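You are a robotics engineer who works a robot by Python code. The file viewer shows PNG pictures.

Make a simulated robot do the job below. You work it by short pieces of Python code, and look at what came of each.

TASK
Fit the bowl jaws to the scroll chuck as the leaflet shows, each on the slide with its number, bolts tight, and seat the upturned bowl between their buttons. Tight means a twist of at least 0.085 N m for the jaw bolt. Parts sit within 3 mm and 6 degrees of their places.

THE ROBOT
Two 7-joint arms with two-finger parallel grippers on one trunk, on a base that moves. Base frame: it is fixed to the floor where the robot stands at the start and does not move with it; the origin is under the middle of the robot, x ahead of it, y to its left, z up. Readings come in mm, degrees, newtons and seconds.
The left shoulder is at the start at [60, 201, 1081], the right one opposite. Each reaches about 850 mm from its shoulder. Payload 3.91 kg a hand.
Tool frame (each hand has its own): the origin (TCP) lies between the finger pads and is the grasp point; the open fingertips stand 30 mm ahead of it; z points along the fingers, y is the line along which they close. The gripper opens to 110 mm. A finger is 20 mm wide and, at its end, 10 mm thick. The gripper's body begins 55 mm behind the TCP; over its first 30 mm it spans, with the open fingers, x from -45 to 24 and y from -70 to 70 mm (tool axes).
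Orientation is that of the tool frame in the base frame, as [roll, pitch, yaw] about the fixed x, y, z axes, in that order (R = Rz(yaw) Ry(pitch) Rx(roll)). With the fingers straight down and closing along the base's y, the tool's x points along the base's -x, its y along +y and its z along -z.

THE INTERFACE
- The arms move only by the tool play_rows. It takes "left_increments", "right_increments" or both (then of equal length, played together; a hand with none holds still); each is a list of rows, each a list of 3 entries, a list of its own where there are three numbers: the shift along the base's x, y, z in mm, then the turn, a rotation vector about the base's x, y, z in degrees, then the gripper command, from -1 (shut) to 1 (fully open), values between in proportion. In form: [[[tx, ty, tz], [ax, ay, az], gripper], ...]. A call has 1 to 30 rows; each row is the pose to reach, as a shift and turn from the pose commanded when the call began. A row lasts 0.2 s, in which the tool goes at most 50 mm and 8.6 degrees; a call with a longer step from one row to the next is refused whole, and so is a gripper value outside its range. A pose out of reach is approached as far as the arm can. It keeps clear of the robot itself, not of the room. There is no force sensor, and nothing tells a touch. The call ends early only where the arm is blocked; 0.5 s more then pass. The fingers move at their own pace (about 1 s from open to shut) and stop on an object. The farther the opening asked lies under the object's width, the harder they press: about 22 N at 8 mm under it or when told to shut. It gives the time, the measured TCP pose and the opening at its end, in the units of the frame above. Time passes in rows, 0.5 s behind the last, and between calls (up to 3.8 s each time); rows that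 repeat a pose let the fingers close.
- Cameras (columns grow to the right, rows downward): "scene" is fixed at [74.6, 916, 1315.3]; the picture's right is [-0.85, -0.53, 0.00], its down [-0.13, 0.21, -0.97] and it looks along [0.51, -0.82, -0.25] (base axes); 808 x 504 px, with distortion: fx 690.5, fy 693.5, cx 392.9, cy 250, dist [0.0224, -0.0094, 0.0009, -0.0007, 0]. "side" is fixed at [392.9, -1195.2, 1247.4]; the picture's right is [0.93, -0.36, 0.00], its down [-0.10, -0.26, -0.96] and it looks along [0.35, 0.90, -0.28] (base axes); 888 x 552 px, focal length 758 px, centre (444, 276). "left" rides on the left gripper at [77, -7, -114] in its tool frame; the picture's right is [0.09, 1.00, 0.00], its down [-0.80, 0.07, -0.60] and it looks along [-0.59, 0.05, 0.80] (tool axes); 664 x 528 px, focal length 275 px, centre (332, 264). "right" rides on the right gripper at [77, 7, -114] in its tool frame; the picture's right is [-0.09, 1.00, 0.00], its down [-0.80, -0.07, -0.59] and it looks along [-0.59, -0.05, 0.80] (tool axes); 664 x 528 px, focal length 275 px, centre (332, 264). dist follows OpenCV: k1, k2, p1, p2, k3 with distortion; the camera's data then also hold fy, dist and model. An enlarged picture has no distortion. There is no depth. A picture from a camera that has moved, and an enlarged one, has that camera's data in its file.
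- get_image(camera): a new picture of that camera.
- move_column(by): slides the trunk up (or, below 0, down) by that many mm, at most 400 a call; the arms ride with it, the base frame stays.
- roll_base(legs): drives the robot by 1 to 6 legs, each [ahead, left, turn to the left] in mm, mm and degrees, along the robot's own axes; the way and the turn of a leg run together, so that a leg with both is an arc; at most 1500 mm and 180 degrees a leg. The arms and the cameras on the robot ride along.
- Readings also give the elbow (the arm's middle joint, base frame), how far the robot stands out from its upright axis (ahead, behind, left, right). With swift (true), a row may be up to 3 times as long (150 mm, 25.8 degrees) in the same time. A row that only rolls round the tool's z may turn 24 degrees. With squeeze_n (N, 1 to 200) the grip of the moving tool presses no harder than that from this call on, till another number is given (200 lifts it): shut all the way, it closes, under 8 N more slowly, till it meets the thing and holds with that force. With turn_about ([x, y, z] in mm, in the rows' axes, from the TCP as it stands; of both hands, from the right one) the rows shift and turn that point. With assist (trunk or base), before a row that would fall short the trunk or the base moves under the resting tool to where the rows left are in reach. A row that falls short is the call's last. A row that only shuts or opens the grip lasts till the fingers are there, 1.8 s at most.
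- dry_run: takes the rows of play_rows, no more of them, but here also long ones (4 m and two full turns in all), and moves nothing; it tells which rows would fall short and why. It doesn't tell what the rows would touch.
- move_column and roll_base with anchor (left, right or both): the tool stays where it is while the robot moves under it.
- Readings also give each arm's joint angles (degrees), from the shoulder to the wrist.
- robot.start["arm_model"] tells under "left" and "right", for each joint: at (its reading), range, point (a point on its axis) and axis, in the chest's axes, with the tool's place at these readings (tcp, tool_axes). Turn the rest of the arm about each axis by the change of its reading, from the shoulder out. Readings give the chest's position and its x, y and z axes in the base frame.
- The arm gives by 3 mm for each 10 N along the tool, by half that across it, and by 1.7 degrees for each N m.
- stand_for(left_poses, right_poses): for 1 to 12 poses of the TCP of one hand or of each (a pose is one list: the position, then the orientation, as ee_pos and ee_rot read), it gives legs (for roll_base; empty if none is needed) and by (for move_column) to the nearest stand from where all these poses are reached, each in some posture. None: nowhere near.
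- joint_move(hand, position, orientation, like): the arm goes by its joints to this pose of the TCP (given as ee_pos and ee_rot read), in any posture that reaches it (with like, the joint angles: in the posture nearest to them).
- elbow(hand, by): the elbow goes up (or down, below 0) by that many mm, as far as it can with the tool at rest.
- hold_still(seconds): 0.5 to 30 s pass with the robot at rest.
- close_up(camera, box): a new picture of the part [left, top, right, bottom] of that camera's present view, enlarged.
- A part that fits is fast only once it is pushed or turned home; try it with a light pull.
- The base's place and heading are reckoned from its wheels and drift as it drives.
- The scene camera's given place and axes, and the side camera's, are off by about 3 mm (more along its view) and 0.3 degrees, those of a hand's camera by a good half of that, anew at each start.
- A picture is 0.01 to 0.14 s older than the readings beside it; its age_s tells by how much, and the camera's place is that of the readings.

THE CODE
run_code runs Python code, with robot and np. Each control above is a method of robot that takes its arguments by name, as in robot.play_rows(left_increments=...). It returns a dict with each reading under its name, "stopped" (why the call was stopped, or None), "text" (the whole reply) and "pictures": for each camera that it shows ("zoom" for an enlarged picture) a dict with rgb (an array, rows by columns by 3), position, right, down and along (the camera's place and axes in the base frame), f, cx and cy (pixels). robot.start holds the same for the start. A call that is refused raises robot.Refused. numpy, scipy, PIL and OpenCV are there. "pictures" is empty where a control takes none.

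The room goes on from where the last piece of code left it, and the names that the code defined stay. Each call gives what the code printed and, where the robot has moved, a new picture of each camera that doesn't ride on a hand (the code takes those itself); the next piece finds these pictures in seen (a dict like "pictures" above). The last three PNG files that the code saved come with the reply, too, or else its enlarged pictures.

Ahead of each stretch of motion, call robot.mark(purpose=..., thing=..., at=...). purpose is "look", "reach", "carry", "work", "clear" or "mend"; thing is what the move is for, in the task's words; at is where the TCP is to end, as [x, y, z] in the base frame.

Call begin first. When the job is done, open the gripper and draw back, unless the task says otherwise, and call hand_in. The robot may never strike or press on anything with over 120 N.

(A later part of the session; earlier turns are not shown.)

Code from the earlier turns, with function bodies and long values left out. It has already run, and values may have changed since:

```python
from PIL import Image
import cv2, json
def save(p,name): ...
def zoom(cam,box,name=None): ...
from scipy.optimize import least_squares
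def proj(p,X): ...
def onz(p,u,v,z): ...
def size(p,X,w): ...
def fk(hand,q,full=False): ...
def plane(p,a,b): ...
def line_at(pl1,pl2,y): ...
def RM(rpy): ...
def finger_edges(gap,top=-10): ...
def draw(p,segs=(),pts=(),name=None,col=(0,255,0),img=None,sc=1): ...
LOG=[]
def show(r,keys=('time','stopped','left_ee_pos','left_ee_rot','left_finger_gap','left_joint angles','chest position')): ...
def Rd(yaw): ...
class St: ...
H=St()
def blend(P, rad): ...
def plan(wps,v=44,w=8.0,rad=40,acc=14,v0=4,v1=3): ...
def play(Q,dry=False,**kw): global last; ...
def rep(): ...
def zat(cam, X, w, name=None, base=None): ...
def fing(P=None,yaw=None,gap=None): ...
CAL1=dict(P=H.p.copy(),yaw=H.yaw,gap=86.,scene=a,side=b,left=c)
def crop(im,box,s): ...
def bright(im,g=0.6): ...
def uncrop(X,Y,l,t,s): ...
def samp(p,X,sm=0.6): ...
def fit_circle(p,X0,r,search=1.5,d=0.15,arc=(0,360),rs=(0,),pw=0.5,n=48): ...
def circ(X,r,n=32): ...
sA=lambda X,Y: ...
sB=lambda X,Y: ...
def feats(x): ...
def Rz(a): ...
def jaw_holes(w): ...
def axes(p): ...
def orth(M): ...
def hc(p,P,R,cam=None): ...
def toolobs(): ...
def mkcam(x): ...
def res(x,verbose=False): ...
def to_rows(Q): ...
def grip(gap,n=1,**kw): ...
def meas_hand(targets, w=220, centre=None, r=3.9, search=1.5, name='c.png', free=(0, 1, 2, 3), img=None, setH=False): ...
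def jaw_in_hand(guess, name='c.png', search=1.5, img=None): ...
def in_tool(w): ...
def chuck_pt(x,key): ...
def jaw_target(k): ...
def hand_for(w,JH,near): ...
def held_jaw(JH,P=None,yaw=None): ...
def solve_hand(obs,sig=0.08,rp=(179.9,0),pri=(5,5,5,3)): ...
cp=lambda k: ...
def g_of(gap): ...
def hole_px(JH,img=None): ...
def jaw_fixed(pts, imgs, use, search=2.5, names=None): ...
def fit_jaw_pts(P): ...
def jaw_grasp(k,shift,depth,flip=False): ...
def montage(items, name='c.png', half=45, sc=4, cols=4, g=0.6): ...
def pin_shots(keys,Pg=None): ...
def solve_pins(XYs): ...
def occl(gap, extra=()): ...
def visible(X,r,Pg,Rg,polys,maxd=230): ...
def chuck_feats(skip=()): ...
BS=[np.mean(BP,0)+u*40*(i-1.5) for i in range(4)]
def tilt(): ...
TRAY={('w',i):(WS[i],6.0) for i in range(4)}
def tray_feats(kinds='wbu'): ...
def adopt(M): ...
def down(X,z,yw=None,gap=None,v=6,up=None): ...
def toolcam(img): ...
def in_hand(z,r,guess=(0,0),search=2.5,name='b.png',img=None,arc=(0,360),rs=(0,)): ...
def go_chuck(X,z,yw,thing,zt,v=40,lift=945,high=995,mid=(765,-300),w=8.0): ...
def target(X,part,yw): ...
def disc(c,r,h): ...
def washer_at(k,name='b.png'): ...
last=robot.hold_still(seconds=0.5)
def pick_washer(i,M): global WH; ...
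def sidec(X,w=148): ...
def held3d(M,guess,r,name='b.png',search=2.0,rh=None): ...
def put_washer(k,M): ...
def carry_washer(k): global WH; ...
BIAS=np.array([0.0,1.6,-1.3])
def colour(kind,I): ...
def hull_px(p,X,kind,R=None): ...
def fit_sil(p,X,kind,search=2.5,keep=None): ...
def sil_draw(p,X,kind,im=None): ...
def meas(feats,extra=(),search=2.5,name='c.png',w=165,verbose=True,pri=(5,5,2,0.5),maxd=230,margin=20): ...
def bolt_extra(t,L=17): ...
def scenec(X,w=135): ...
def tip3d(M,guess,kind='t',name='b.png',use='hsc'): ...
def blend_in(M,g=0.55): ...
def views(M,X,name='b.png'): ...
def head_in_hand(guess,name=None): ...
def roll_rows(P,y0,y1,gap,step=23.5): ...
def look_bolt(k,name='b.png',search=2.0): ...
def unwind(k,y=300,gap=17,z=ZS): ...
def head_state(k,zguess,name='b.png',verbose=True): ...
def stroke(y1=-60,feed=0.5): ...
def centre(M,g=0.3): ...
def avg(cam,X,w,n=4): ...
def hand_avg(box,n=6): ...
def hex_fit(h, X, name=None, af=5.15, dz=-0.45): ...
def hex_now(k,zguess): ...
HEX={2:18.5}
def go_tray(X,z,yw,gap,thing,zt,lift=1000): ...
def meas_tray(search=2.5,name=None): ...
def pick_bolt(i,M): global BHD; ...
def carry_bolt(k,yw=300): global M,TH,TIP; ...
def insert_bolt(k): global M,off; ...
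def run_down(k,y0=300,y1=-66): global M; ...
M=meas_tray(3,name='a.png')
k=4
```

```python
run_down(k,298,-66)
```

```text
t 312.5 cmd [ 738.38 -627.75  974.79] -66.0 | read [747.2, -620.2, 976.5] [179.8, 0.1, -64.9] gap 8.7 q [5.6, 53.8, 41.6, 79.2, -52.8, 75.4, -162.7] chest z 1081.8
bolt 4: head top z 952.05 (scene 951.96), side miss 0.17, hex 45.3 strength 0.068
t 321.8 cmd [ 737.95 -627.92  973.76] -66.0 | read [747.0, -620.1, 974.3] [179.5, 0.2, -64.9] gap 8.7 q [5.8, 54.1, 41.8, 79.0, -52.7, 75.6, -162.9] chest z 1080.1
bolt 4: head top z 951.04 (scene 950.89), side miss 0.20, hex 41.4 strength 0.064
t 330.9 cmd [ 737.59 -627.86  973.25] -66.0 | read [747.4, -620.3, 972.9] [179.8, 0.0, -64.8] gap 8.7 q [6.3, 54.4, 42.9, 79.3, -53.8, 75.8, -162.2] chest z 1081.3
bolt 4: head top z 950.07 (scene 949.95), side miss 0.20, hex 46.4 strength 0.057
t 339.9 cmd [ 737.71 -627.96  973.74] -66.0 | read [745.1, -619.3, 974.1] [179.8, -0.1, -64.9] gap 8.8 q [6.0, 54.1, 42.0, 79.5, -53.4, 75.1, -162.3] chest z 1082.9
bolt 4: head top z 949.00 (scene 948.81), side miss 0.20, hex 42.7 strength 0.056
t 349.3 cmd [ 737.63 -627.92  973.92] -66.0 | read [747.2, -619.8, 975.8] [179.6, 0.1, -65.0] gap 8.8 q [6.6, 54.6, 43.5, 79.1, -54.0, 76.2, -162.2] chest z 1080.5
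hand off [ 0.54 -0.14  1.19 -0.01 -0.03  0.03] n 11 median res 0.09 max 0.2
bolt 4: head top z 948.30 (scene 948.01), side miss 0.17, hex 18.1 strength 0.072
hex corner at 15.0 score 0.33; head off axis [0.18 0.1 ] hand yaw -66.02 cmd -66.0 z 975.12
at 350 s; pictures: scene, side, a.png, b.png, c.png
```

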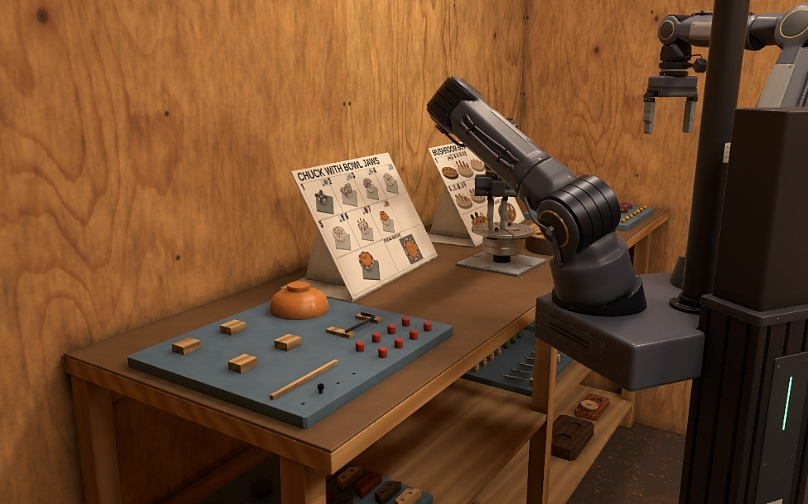

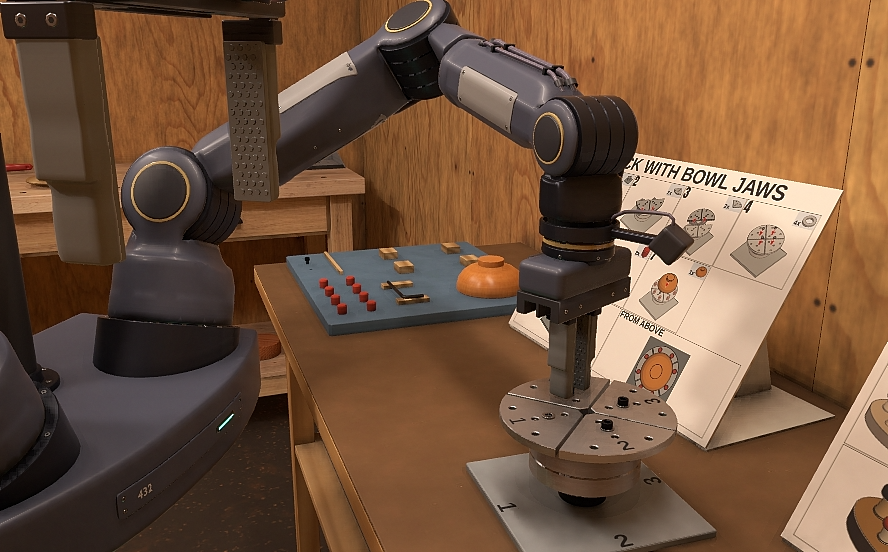

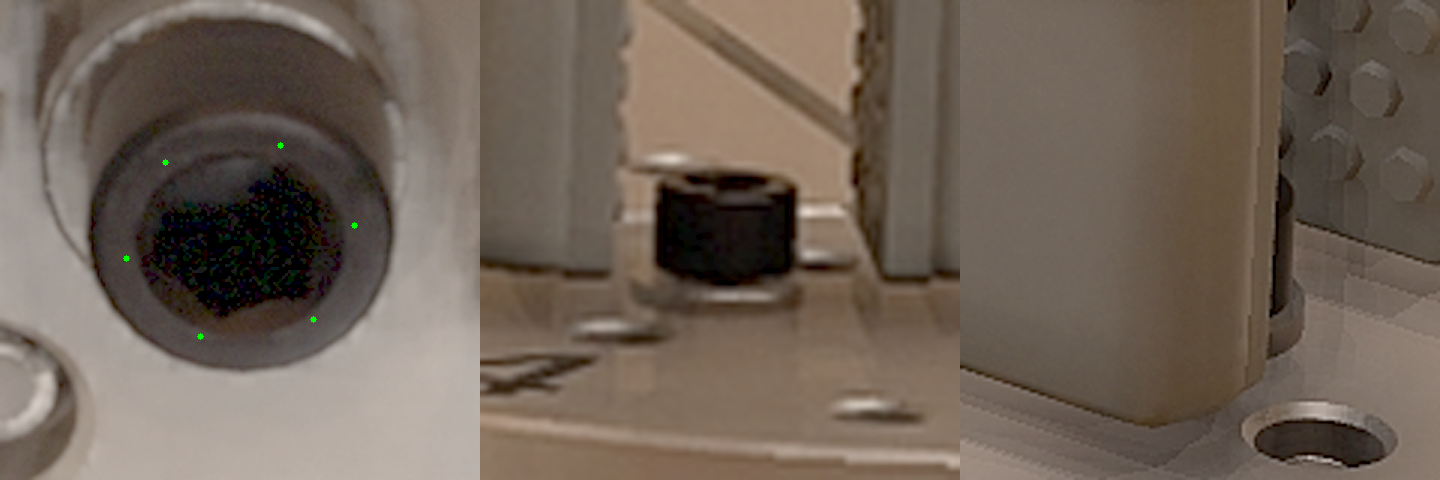

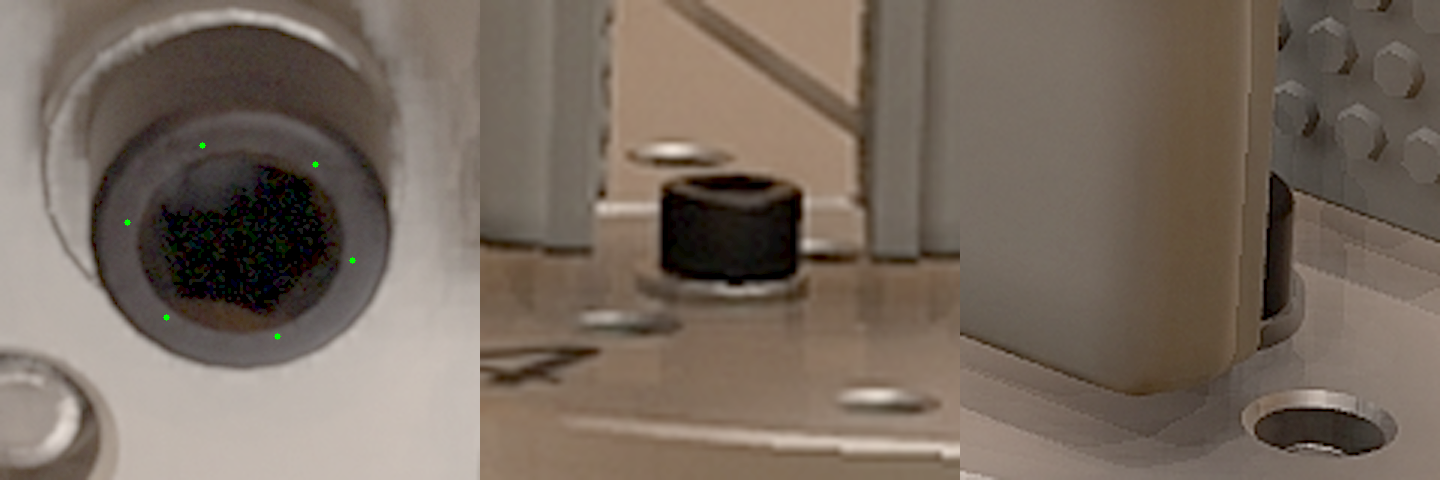

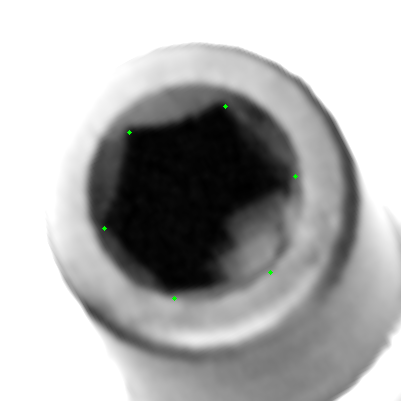

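```python
HEX[3]=13.; HEX[4]=15.
centre(M,0.5); H.p=H.p-BIAS
go_tray(BS[1],917,128,20,'jaw bolt',905)
M=meas_tray(3,name='a.png')
```

```text
every row is in reach
29
t 357.1 cmd [650.89 189.8  917.  ] 128.0 | read [646.2, 198.1, 915.7] [179.9, -0.2, 128.5] gap 19.9 q [95.1, 26.8, -4.9, 81.2, 6.5, 52.3, -119.4] chest z 1081.7
hand off [ 0.1  -0.29  0.    0.    0.    0.  ] n 1 median res 0.0 max 0.0
at 357 s; pictures: scene, side, a.png
```

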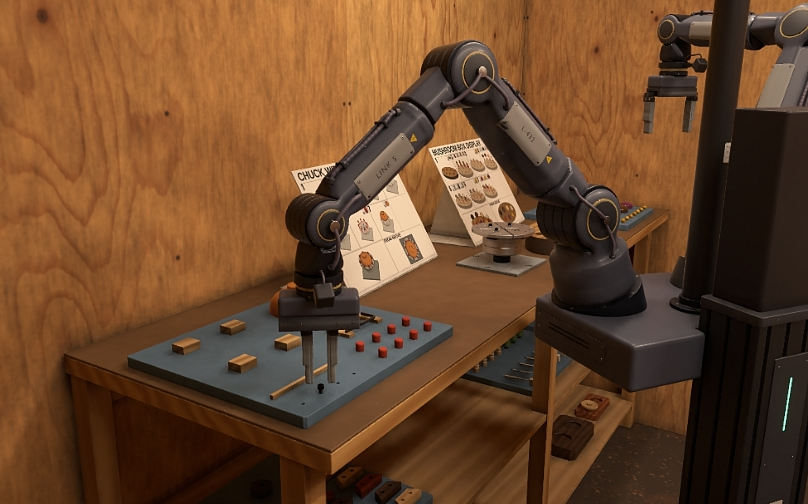

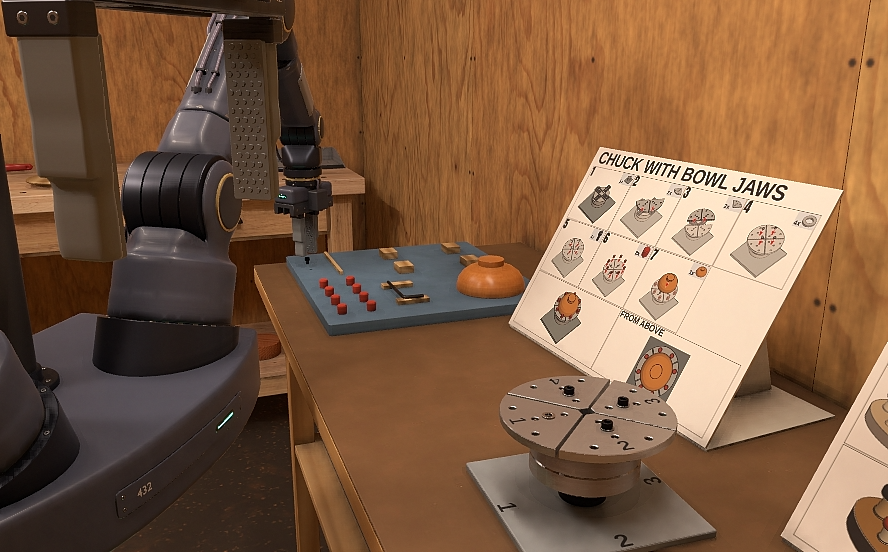

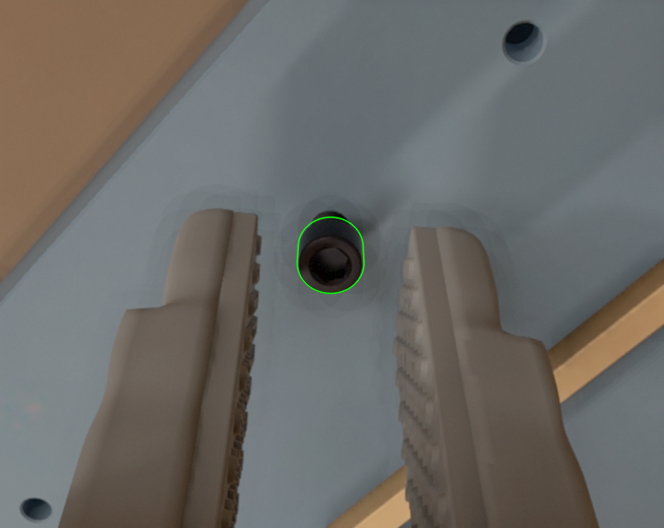

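```python
import traceback
blend_in(M,0.75); X=BS[1]
play(down(X,904.8))
M=meas_tray(1.8,name='a.png'); print(X-M.P)
e=X-M.P
if np.linalg.norm(e[:2])>0.9 or abs(M.P[2]-904.8)>1.0:
    blend_in(M,0.7); rows=[[X[0],X[1],904.8,H.yaw,H.gap],[X[0],X[1],904.8,H.yaw,0]]
else: blend_in(M,0.4); rows=[[*H.p,H.yaw,0]]
play(rows,squeeze_n=200); rep(); del TRAY['b',1]
BHD=head_in_hand(np.array([0,0,H.p[2]-X[2]]),'c.png'); print('in hand',BHD)
assert np.linalg.norm(BHD[:2])<1.2
k=1; carry_bolt(k,291)
```

```text
hand off [ 0.48  0.33  0.   -0.   -0.    0.  ] n 1 median res 0.0 max 0.0
[ -0.48  -0.33 -24.47]
t 358.9 cmd [651.08 189.93 905.06] 128.0 | read [647.8, 198.1, 906.0] [179.9, -0.2, 129.1] gap 8.7 q [94.9, 28.1, -4.9, 81.3, 6.7, 50.9, -118.9] chest z 1081.7
in hand [ 0.54 -0.05 24.08]
every row is in reach
26
t 365.1 cmd [ 698.36 -660.79  992.5 ] 291.0 | read [708.2, -653.1, 992.7] [179.5, -0.2, -68.1] gap 8.5 q [-34.4, 48.8, -16.8, 77.4, -6.2, 62.7, 171.5] chest z 1081.4
hand off [ 0.97  0.48 -1.24 -0.05 -0.05 -0.12] n 12 median res 0.12 max 0.75
tip [ 699.25 -660.74  945.53] in tool [ 0.17 -0.15 45.73] miss [0.26, 0.11, 0.25]
to washer [-1.18 -0.54 -2.89] to hole [ 0.14 -0.51 -4.49]
at 365 s; pictures: scene, side, a.png, c.png, b.png
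```

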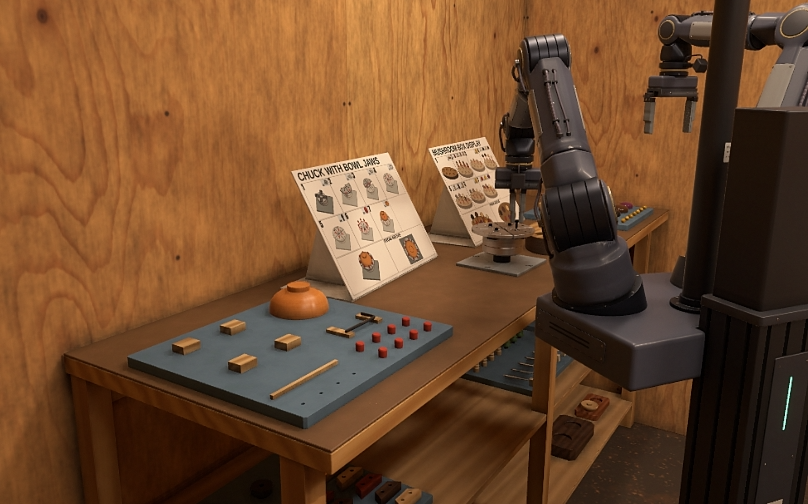

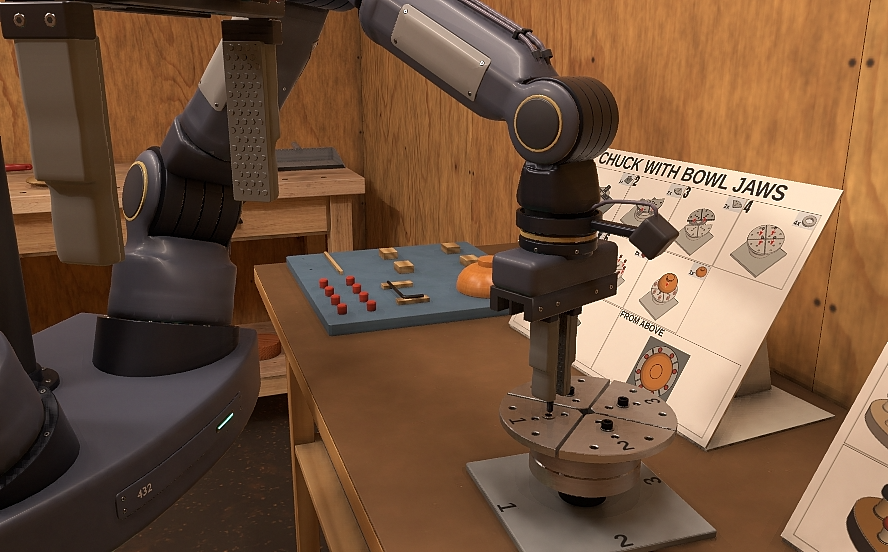

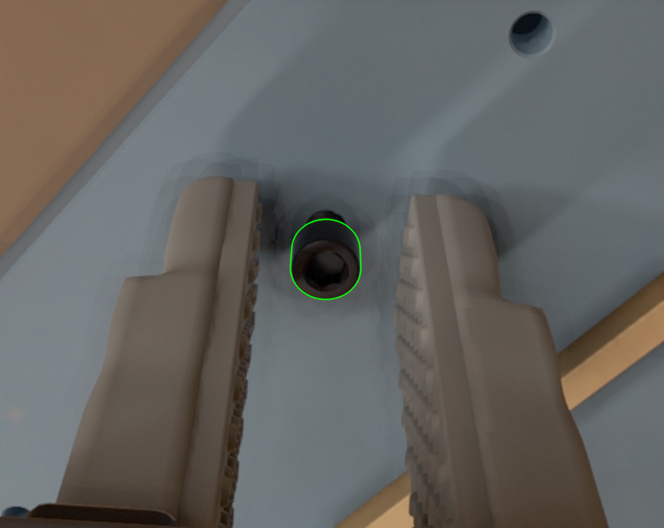

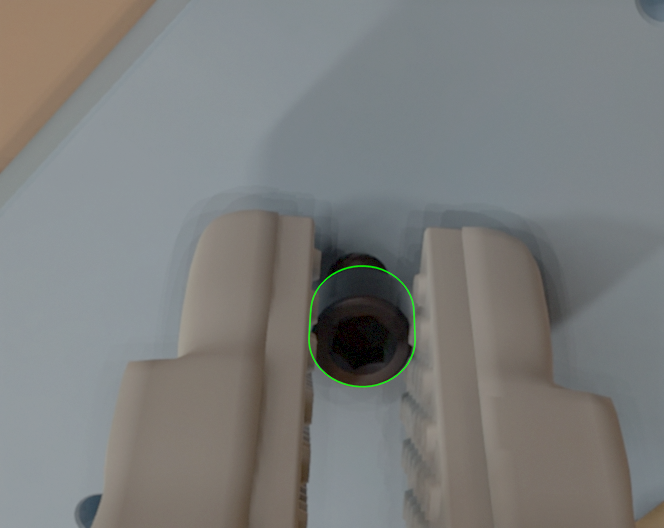

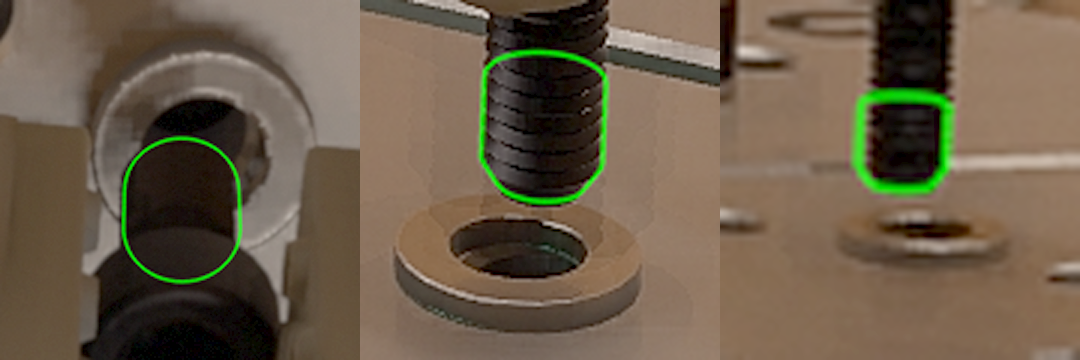

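```python
insert_bolt(k)
```

```text
hand off [-0.68  0.89  0.35 -0.02 -0.04 -0.13] n 12 median res 0.12 max 0.75
tip by hand [-1.52  0.86 -0.29] head moved [-0.01 -0.1   0.  ]
t 367.9 cmd [ 699.46 -660.86  976.02] 290.96 | read [709.1, -653.1, 979.5] [179.7, 0.1, -68.0] gap 8.5 q [-41.5, 52.7, -30.0, 77.9, 5.7, 61.0, 163.6] chest z 1081.3
hand off [ 0.09 -0.11  1.39 -0.02 -0.06 -0.13] n 12 median res 0.12 max 0.72
tip by hand [ 0.14  0.09 -1.36] head moved [ 0.07 -0.13  0.  ]
at 368 s; pictures: scene, side, a.png, b.png
```

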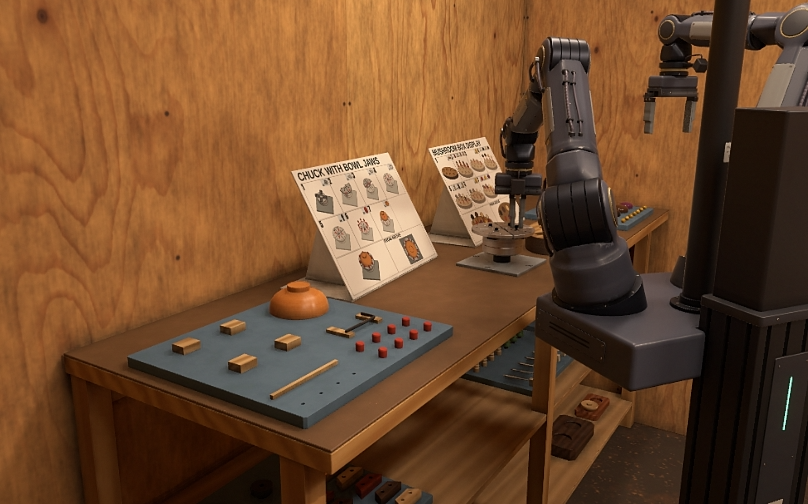

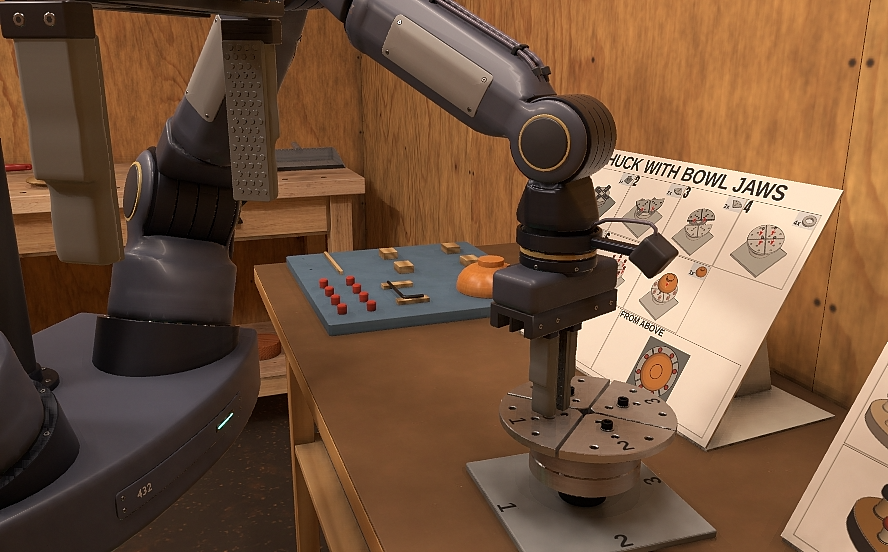

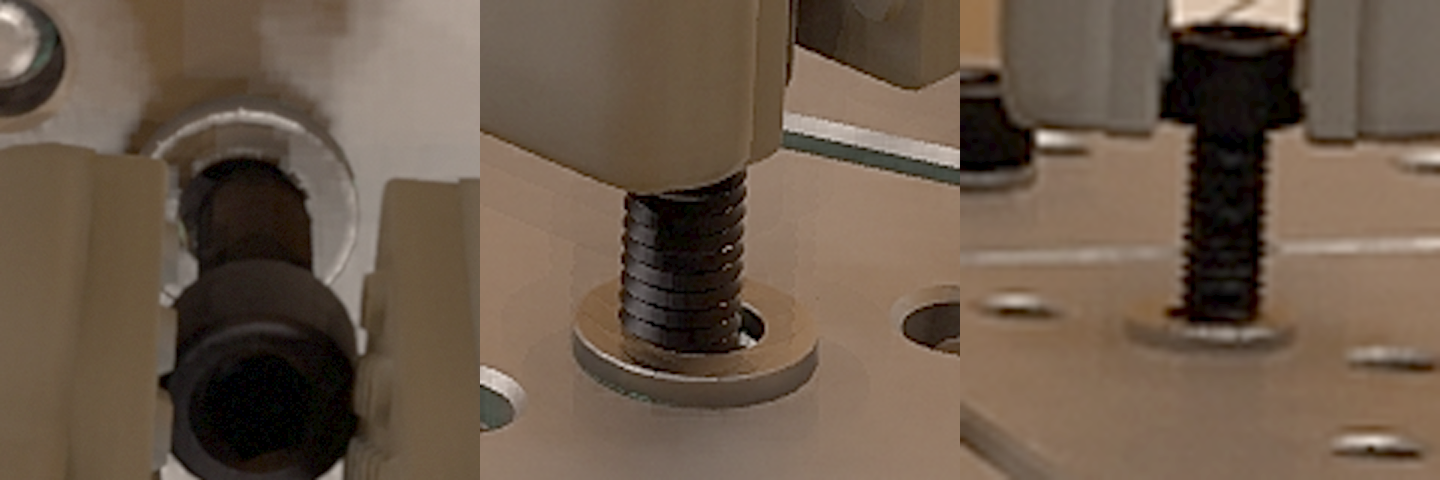

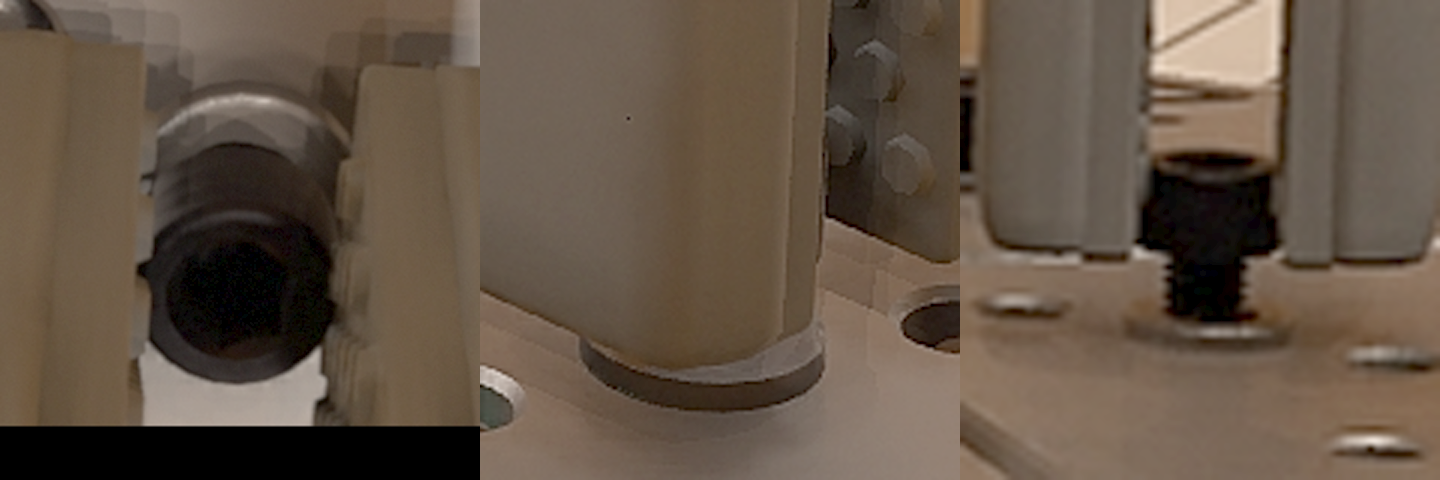

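```python
run_down(k,291,-73)
```

```text
t 371.8 cmd [ 699.46 -660.86  975.62] -73.0 | read [709.5, -653.1, 977.8] [179.9, 0.0, -72.5] gap 8.4 q [1.4, 57.6, 45.3, 77.9, -55.6, 78.0, -163.4] chest z 1080.6
bolt 1: head top z 951.69 (scene 951.70), side miss 0.28, hex 41.5 strength 0.058
t 380.5 cmd [ 699.34 -661.23  973.78] -73.0 | read [708.4, -653.7, 974.5] [179.9, 0.3, -72.3] gap 8.6 q [1.3, 58.0, 44.9, 77.9, -55.7, 77.6, -163.2] chest z 1082.3
bolt 1: head top z 950.73 (scene 950.65), side miss 0.27, hex 41.9 strength 0.056
t 389.5 cmd [ 699.38 -661.5   973.7 ] -73.0 | read [708.8, -653.6, 974.6] [179.6, 0.2, -72.6] gap 8.6 q [1.7, 58.2, 45.5, 77.7, -56.0, 78.0, -163.4] chest z 1080.8
bolt 1: head top z 949.71 (scene 949.71), side miss 0.27, hex 41.8 strength 0.046
t 398.5 cmd [ 699.4  -661.45  973.55] -73.0 | read [708.9, -654.8, 973.8] [179.8, 0.1, -72.3] gap 8.5 q [1.1, 57.5, 44.3, 78.0, -55.0, 77.2, -163.5] chest z 1080.0
bolt 1: head top z 948.65 (scene 948.73), side miss 0.28, hex 41.4 strength 0.063
t 407.3 cmd [ 699.05 -661.38  973.99] -73.0 | read [708.9, -652.2, 974.3] [179.9, -0.1, -72.0] gap 9.1 q [0.9, 57.4, 44.0, 78.1, -55.0, 76.9, -163.2] chest z 1080.7
hand off [ 0.28  0.2  -0.39 -0.02 -0.04 -0.13] n 12 median res 0.12 max 0.74
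bolt 1: head top z 947.79 (scene 947.76), side miss 0.30, hex 9.3 strength 0.041
hex corner at 6.5 score 0.32; head off axis [ 0.37 -0.12] hand yaw -73.02 cmd -73.0 z 973.58
at 408 s; pictures: scene, side, a.png, b.png, c.png
```

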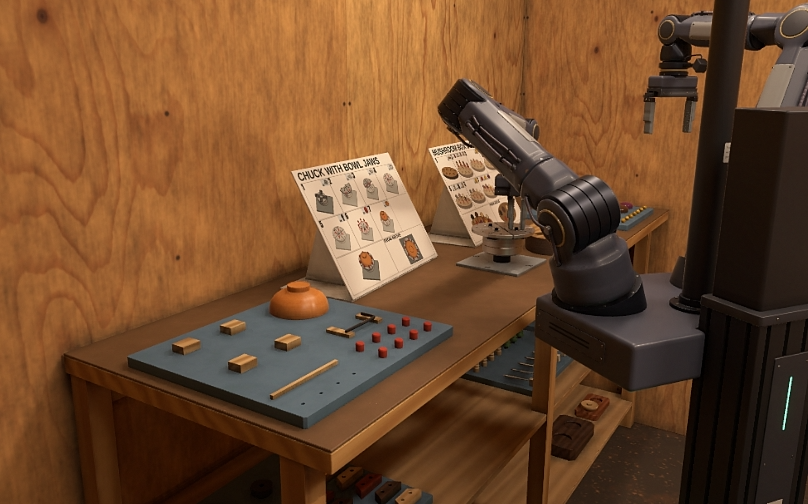

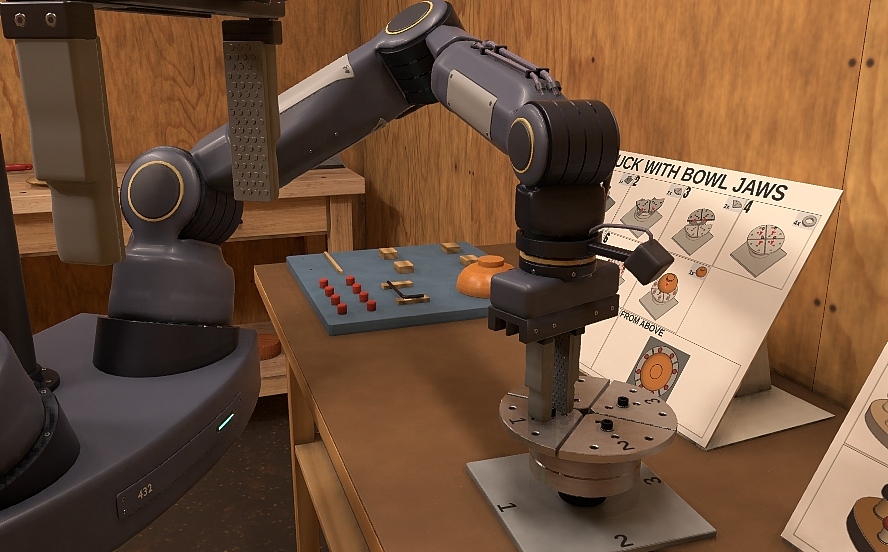

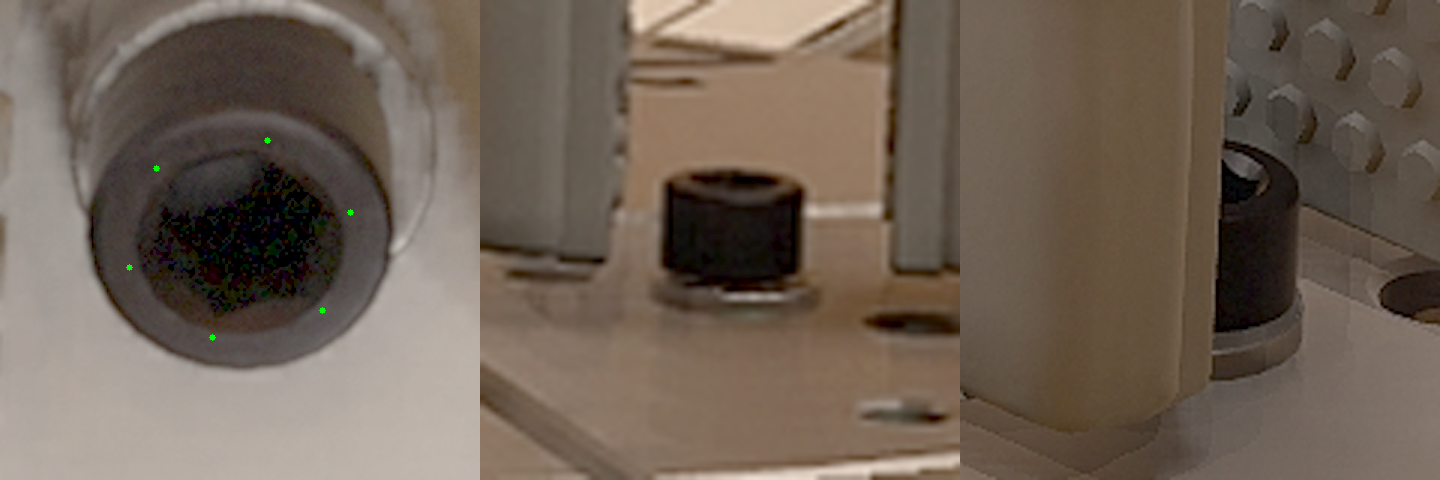

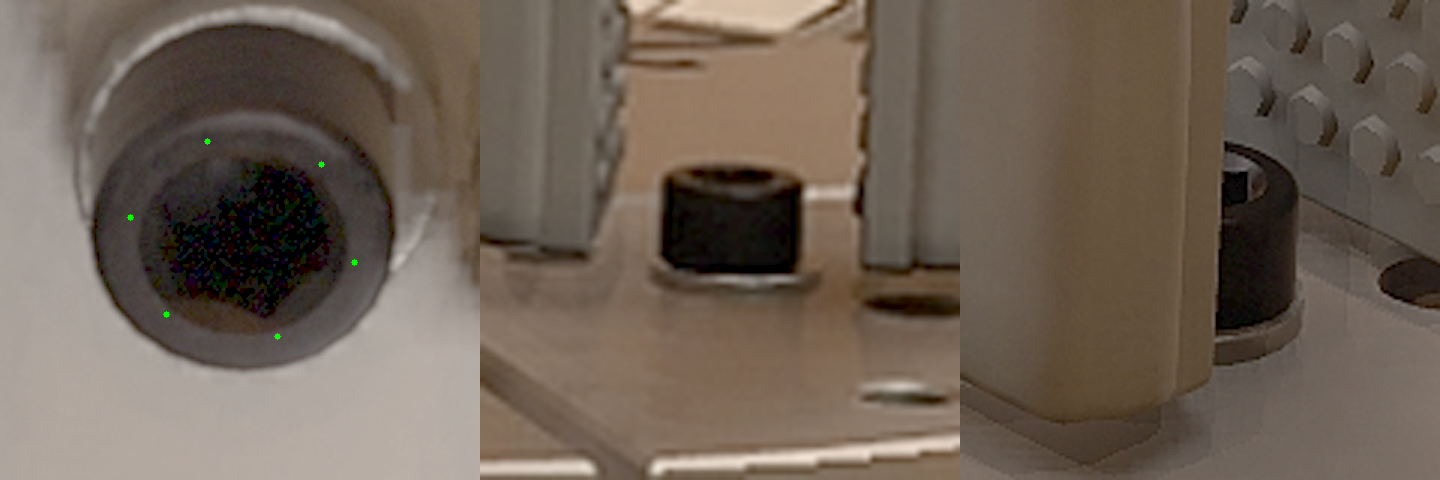

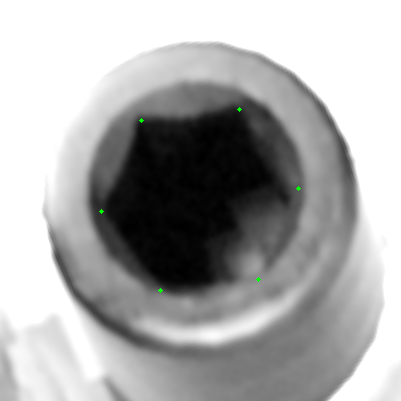

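```python
HEX[1]=6.5; M_last=M
KO=np.array([747.8,-101.1,877.4]); KYAW=-0.72
def key_pts(O,R,rb=6.0,Ls=32.5,La=92.6,r=2.887):
    # edges of the bent hex bar; key axes: x short arm, y long arm, z normal
    E=[]
    for j in range(6):
        u,w=r*np.cos(np.radians(60*j)),r*np.sin(np.radians(60*j))
        P=[[u,La,w]]+[[rb-(rb-u)*np.cos(t),rb-(rb-u)*np.sin(t),w] for t in np.linspace(0,np.pi/2,8)]+[[Ls,u,w]]
        E.append(np.array(P))
    E.append(np.array([e[0] for e in E+E[:1]])); E.append(np.array([e[-1] for e in E[:6]+E[:1]]))
    return [O+e@R.T for e in E]
def polydraw(p,E,I=None,s=1,col=(0,255,0)):
    I=p['rgb'].copy() if I is None else I
    for e in E: cv2.polylines(I,[((proj(p,e)+0.5)*s*16-8).round().astype(np.int32)],False,col,1,cv2.LINE_AA,4)
    return I
T=[]
for cam,w in(('scene',135),('side',148)):
    p=avg(cam,np.array([760,-60,877.]),w); u,v=proj(p,np.array([760,-60,877.])).round().astype(int)
    a=bright(p['rgb'],.6).copy(); b=polydraw(p,key_pts(KO,Rz(KYAW)),a.copy())
    T.append(np.hstack([crop(a,(u-220,v-110,u+220,v+110),2),crop(b,(u-220,v-110,u+220,v+110),2)]))
Image.fromarray(np.vstack(T)).save('a.png')
for j in robot.start['arm_model']['left']['joints'] if 'joints' in robot.start['arm_model']['left'] else []: print(j['range'])
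```

```text
at 408 s; pictures: a.png
```

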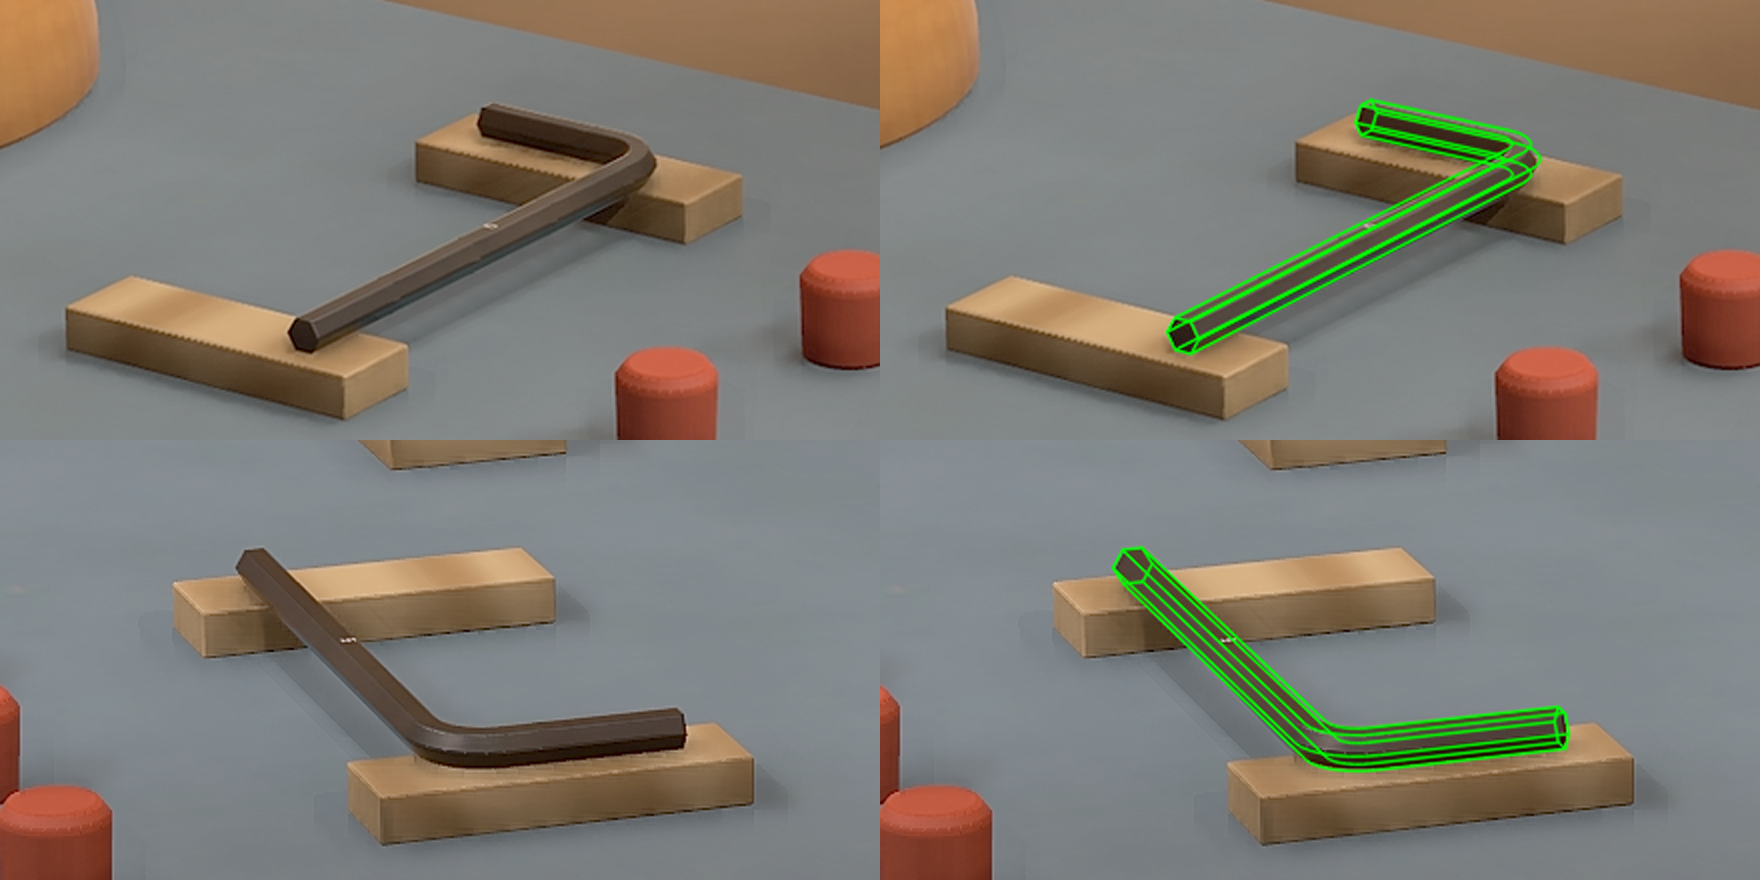

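```python
from scipy.spatial.transform import Rotation as Rot
H.phi=0.; H.pit=0.
def RR(yaw,phi=0.,pit=0.): return RM([180+phi,pit,yaw])
def HR(): return RR(H.yaw,H.phi,H.pit)
def plan2(wps,pt=(0,0,0),v=44,w=8.2,rad=40,acc=14,v0=4,v1=3,start=None):
    # waypoints x,y,z (of the tool point pt),yaw,gap,phi,pitch -> rows of the TCP
    pt=np.array(pt,float); s0=np.array([*H.p,H.yaw,H.gap,H.phi,H.pit]) if start is None else np.array(start,float)
    s0[:3]=s0[:3]+RR(s0[3],s0[5],s0[6])@pt
    D=blend(np.array([s0]+[list(x) for x in wps],float),rad)
    R=Rot.from_euler('xyz',np.stack([180+D[:,5],D[:,6],D[:,3]],1),degrees=True); D[:,:3]-=R.apply(pt)
    ang=np.degrees((R[1:]*R[:-1].inv()).magnitude())
    ds=np.maximum(np.maximum(np.linalg.norm(np.diff(D[:,:3],axis=0),axis=1),ang*v/w),1e-6)
    s=np.concatenate([[0],np.cumsum(ds)]); sm=(s[1:]+s[:-1])/2
    vel=np.minimum(v,np.minimum(np.sqrt(v0**2+2*acc*sm),np.sqrt(v1**2+1.2*acc*(s[-1]-sm))))
    t=np.concatenate([[0],np.cumsum(ds/vel)]); n=max(1,int(np.ceil(t[-1]-1e-6)))
    return np.stack([np.interp(np.linspace(0,t[-1],n+1)[1:],t,D[:,k]) for k in range(7)],1)
def to_rows2(Q):
    out=[]; prev=np.zeros(3); R0=HR(); C=Rz(H.dth)
    for q in Q:
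        r=np.degrees(Rot.from_matrix(RR(q[3],q[5],q[6])@R0.T).as_rotvec()); n=np.linalg.norm(r)
        if n>1e-6: r=min((r*(n+360*m)/n for m in(-1,0,1)),key=lambda c:np.linalg.norm(c-prev))
        prev=r; out.append([[float(a) for a in C@(q[:3]-H.p)],[float(a) for a in C@r],g_of(q[4])])
    return out
def play2(Q,dry=False,**kw):
    global last
    Q=np.array(Q,float)
    if dry:
        i=np.unique(np.linspace(0,len(Q)-1,min(30,len(Q))).round().astype(int))
        r=robot.dry_run(left_increments=to_rows2(Q[i])); print(len(Q),r['text']); return r
    assert len(Q)<=30
    r=robot.play_rows(left_increments=to_rows2(Q),**kw); last=r; c=Q[-1]
    H.p=c[:3].copy(); H.yaw,H.gap,H.phi,H.pit=c[3:]
    LOG.append((H.p.copy(),H.yaw,H.gap,{k:r[k] for k in r if k not in('pictures','text')}))
    if r['stopped']: print('STOPPED',r['stopped'],r['text']); raise RuntimeError('stopped')
    return r
KL,KD=26.,4.5                       # grip this far from the short arm, fingertips this far past the key's axis
KG=KO+Rz(KYAW)@[0,KL,0]; KPT=np.array([0,0,30-KD]); YK=270+KYAW
Rk=RR(YK,30); zk=Rk[:,2]
KTIP=Rk.T@(KO+Rz(KYAW)@[32.5,0,0]-KG)+KPT; print('tip in tool',KTIP,'z axis',zk)
p0=H.p+0.5*M.x[:3]-BIAS
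Hp=H.p.copy(); H.p=p0.copy()
f=H.p+[0,0,-25.5]
Q1=plan2([[f[0],f[1],975,H.yaw,17,0,0],[715,-380,1000,45,14,0,0],[722,-190,965,150,12,8,0]],pt=KPT,rad=[14,120],v=44,w=8.4,v1=12)
Q2=plan2([[*(KG-42*zk+[0,-8,0]),YK-12,11,28,0],[*(KG-26*zk),YK,11,30,0],[*(KG-14*zk),YK,11,30,0]],pt=KPT,rad=[20,6],v=40,w=8.4,v0=10,start=Q1[-1])
print(len(Q1),len(Q2))
play2(np.vstack([Q1,Q2]),dry=True)
def kpose(X,al,phi=-60,pit=0): return [*(X-RR(al-180,phi,pit)@KTIP),al-180,0,phi,pit]
Qt=[]
for k in(1,3,2,4):
    X=cp(f'{k}h')+[0,0,12]
    for d in(0,-35,-70): Qt.append(kpose(X,240+HEX[k]+d))
Qa=plan2([Qt[0]],v=46); play2(np.vstack([Qa[::2],Qt]),dry=True)
H.p=Hp
print(robot.start['arm_model']['left'])
```

```text
tip in tool [ 26.   -28.15  41.75] z axis [ 0.5  -0.01 -0.87]
30 18
48 every row is in reach
24 every row is in reach
{'at': [-28.6, 31.12, -3.83, 77.58, -16.35, 80.49, 29.19], 'range': [[-129.0, 129.0], [-84.0, 118.0], [-147.0, 147.0], [2.0, 152.0], [-164.0, 164.0], [-115.0, 115.0], [-172.0, 172.0]], 'point': [[58.5, 146.8, -151.0], [58.2, 202.1, 0.2], [104.1, 208.3, 90.4], [211.1, 222.9, 300.9], [297.1, 174.9, 284.7], [479.9, 72.8, 250.1], [480.0, 72.8, 180.1]], 'axis': [[-0.0016, 0.3435, 0.9392], [0.4792, 0.8245, -0.3008], [-0.4523, -0.0617, -0.8898], [0.428, 0.8602, -0.2772], [-0.8614, 0.4811, 0.1629], [0.4877, 0.873, 0.0006], [-0.0024, 0.0007, 1.0]], 'slides': [False, False, False, False, False, False, False], 'tcp': [480.4, 72.7, 45.1], 'tool_axes': [[-1.0, -0.0001, -0.0024], [-0.0001, 1.0, -0.0007], [0.0024, -0.0007, -1.0]]}
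at 408 s; pictures: scene, side
```

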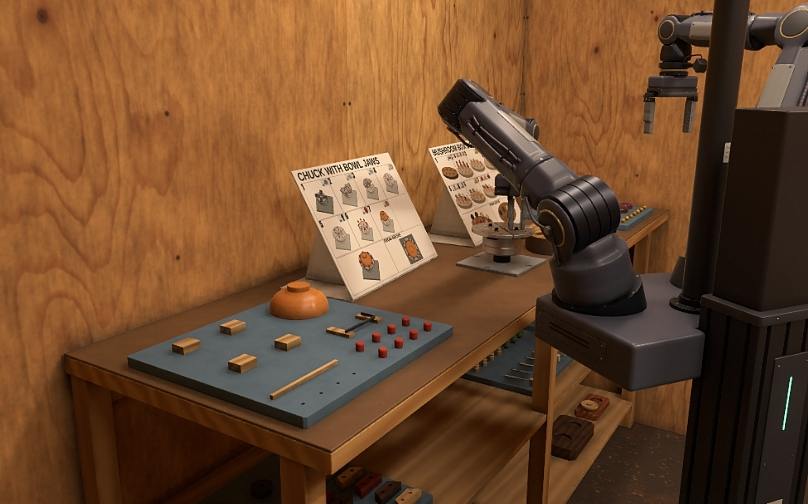

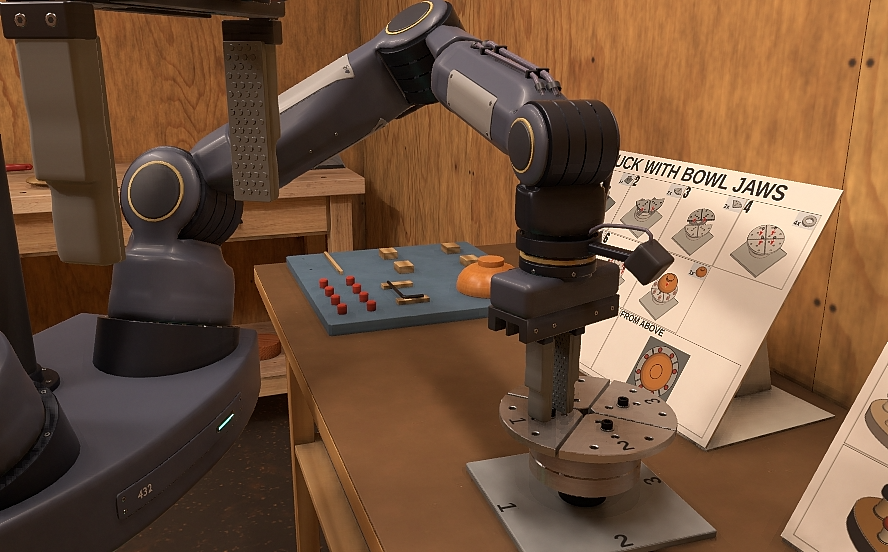

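```python
H.p=p0.copy()
Tk=KG-Rk@KPT
robot.mark(purpose='reach',thing='hex key',at=[float(a) for a in Tk])
play2(Q1); play2(Q2); rep(); print(last['left_elbow'] if 'left_elbow' in last else [k for k in last])
def Rread():
    r=last['left_ee_rot']; return RM([r[0],r[1],r[2]-0.9])
def meas2(feats,extra=(),search=2.5,name='c.png',w=165,verbose=True,pri=(5,5,3),sr_=0.25,maxd=240):
    # as meas, for a hand at any tilt; the turn is a small rotation vector in the base axes
    Rg=Rot.from_matrix([Rread(),Rread(),RR(H.yaw,H.phi-0.25,H.pit)]).mean().as_matrix()
    polys=occl(last['left_finger_gap'],extra); base=hc(CAL1['full'],H.p,Rg)
    F=[f for f in feats if visible(np.array(f[0]),f[1]*(0.6 if f[2][0] in('b','u') else 1),H.p,Rg,polys,maxd)]
    kind=lambda i:F[i][2][0] if F[i][2][0] in('b','u') else None
    uv=np.array([proj(base,f[0]) for f in F]).reshape(-1,2); h=w*528/664; left=list(range(len(F))); shots=[]
    mg=[(36 if kind(i)=='u' else 24) if kind(i) else 16 for i in left]
    while left:
        best=None
        for l in np.arange(0,664-w+1,8):
            for t in np.arange(0,528-h,8):
                ins=[i for i in left if l+mg[i]<uv[i,0]<l+w-mg[i] and t+mg[i]<uv[i,1]<t+h-mg[i]]
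                if ins:
                    sc_=len(ins)-1e-3*np.linalg.norm(uv[ins].mean(0)-[l+w/2,t+h/2])
                    if best is None or sc_>best[0]: best=(sc_,l,t,ins)
        if best is None: break
        _,l,t,ins=best; shots.append((zoom('left',[int(l),int(t),int(l+w),int(round(t+h))]),ins)); left=[i for i in left if i not in ins]
    x=np.zeros(6); Rx=lambda x:Rot.from_rotvec(np.radians(x[3:])).as_matrix()@Rg
    for it in range(3):
        obs=[]
        for im,ins in shots:
            q=hc(im,H.p+x[:3],Rx(x))
            for i in ins:
                sr=search if it==0 else 0.9
                cc=fit_sil(q,F[i][0],kind(i),sr)[0] if kind(i) else fit_circle(q,F[i][0],F[i][1],search=sr,n=40)[0]
                obs.append((im,proj(q,cc),i))
        def res(x):
            R=Rx(x); e=np.concatenate([(proj(hc(im,H.p+x[:3],R),F[i][0])-u)/im['f']*165/0.15 for im,u,i in obs])
            return np.concatenate([np.sign(e)*np.sqrt(np.log1p(e*e/2)*2 if it else 2*(np.sqrt(1+e*e)-1)),x[:3]/np.array(pri),x[3:]/sr_])
        x=least_squares(res,x).x
    M=St(); M.x=x; M.P=H.p+x[:3]; M.R=Rx(x); M.e=np.degrees(Rot.from_matrix(M.R@HR().T).as_rotvec())
    M.seen={F[i][2]:onz(hc(im,M.P,M.R),*u,F[i][0][2]) for im,u,i in obs}; M.err={F[i][2]:(M.seen[F[i][2]]-F[i][0])[:2] for im,u,i in obs}
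    e=np.array(list(M.err.values()))
    if verbose: print('hand off',x[:3],'turn off',M.e,'n',len(obs),'median res',np.median(np.linalg.norm(e,axis=1)).round(2),'max',np.linalg.norm(e,axis=1).max().round(2))
    if name:
        T=[]
        for im,ins in shots[:4]:
            q=hc(im,M.P,M.R); I=draw(q,[e for i in ins if not kind(i) for e in circ(F[i][0],F[i][1])])
            for i in ins:
                if kind(i): sil_draw(q,F[i][0],kind(i),I)
            T.append(I)
        if len(T)>2:
            while len(T)<4: T.append(np.zeros_like(T[0]))
            T=np.vstack([np.hstack(T[:2]),np.hstack(T[2:])])
        else: T=np.hstack(T)
        Image.fromarray(bright(T,.7)).save(name)
    return M
full=robot.get_image(camera='left')['pictures']['left']; save(full,'a.png')
M=meas2(tray_feats('u'),search=4)
h=hc(hand_avg([240,130,420,273],3),M.P,M.R); Image.fromarray(np.hstack([bright(h['rgb'],.6),polydraw(h,key_pts(KO,Rz(KYAW),rb=8),bright(h['rgb'],.6).copy())])).save('b.png')
```

```text
t 419.6 cmd [728.38 -74.85 911.61] 269.28 | read [730.4, -65.1, 912.7] [-150.5, -0.1, -89.8] gap 11.9 q [70.8, 7.9, -4.2, 131.4, 94.1, 14.9, -43.5] chest z 1081.1
[528.4, -121.9, 1378.7]
hand off [0.61 1.48 0.66] turn off [-0.18  0.49 -0.09] n 3 median res 0.05 max 0.12
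at 420 s; pictures: scene, side, a.png, c.png, b.png
```

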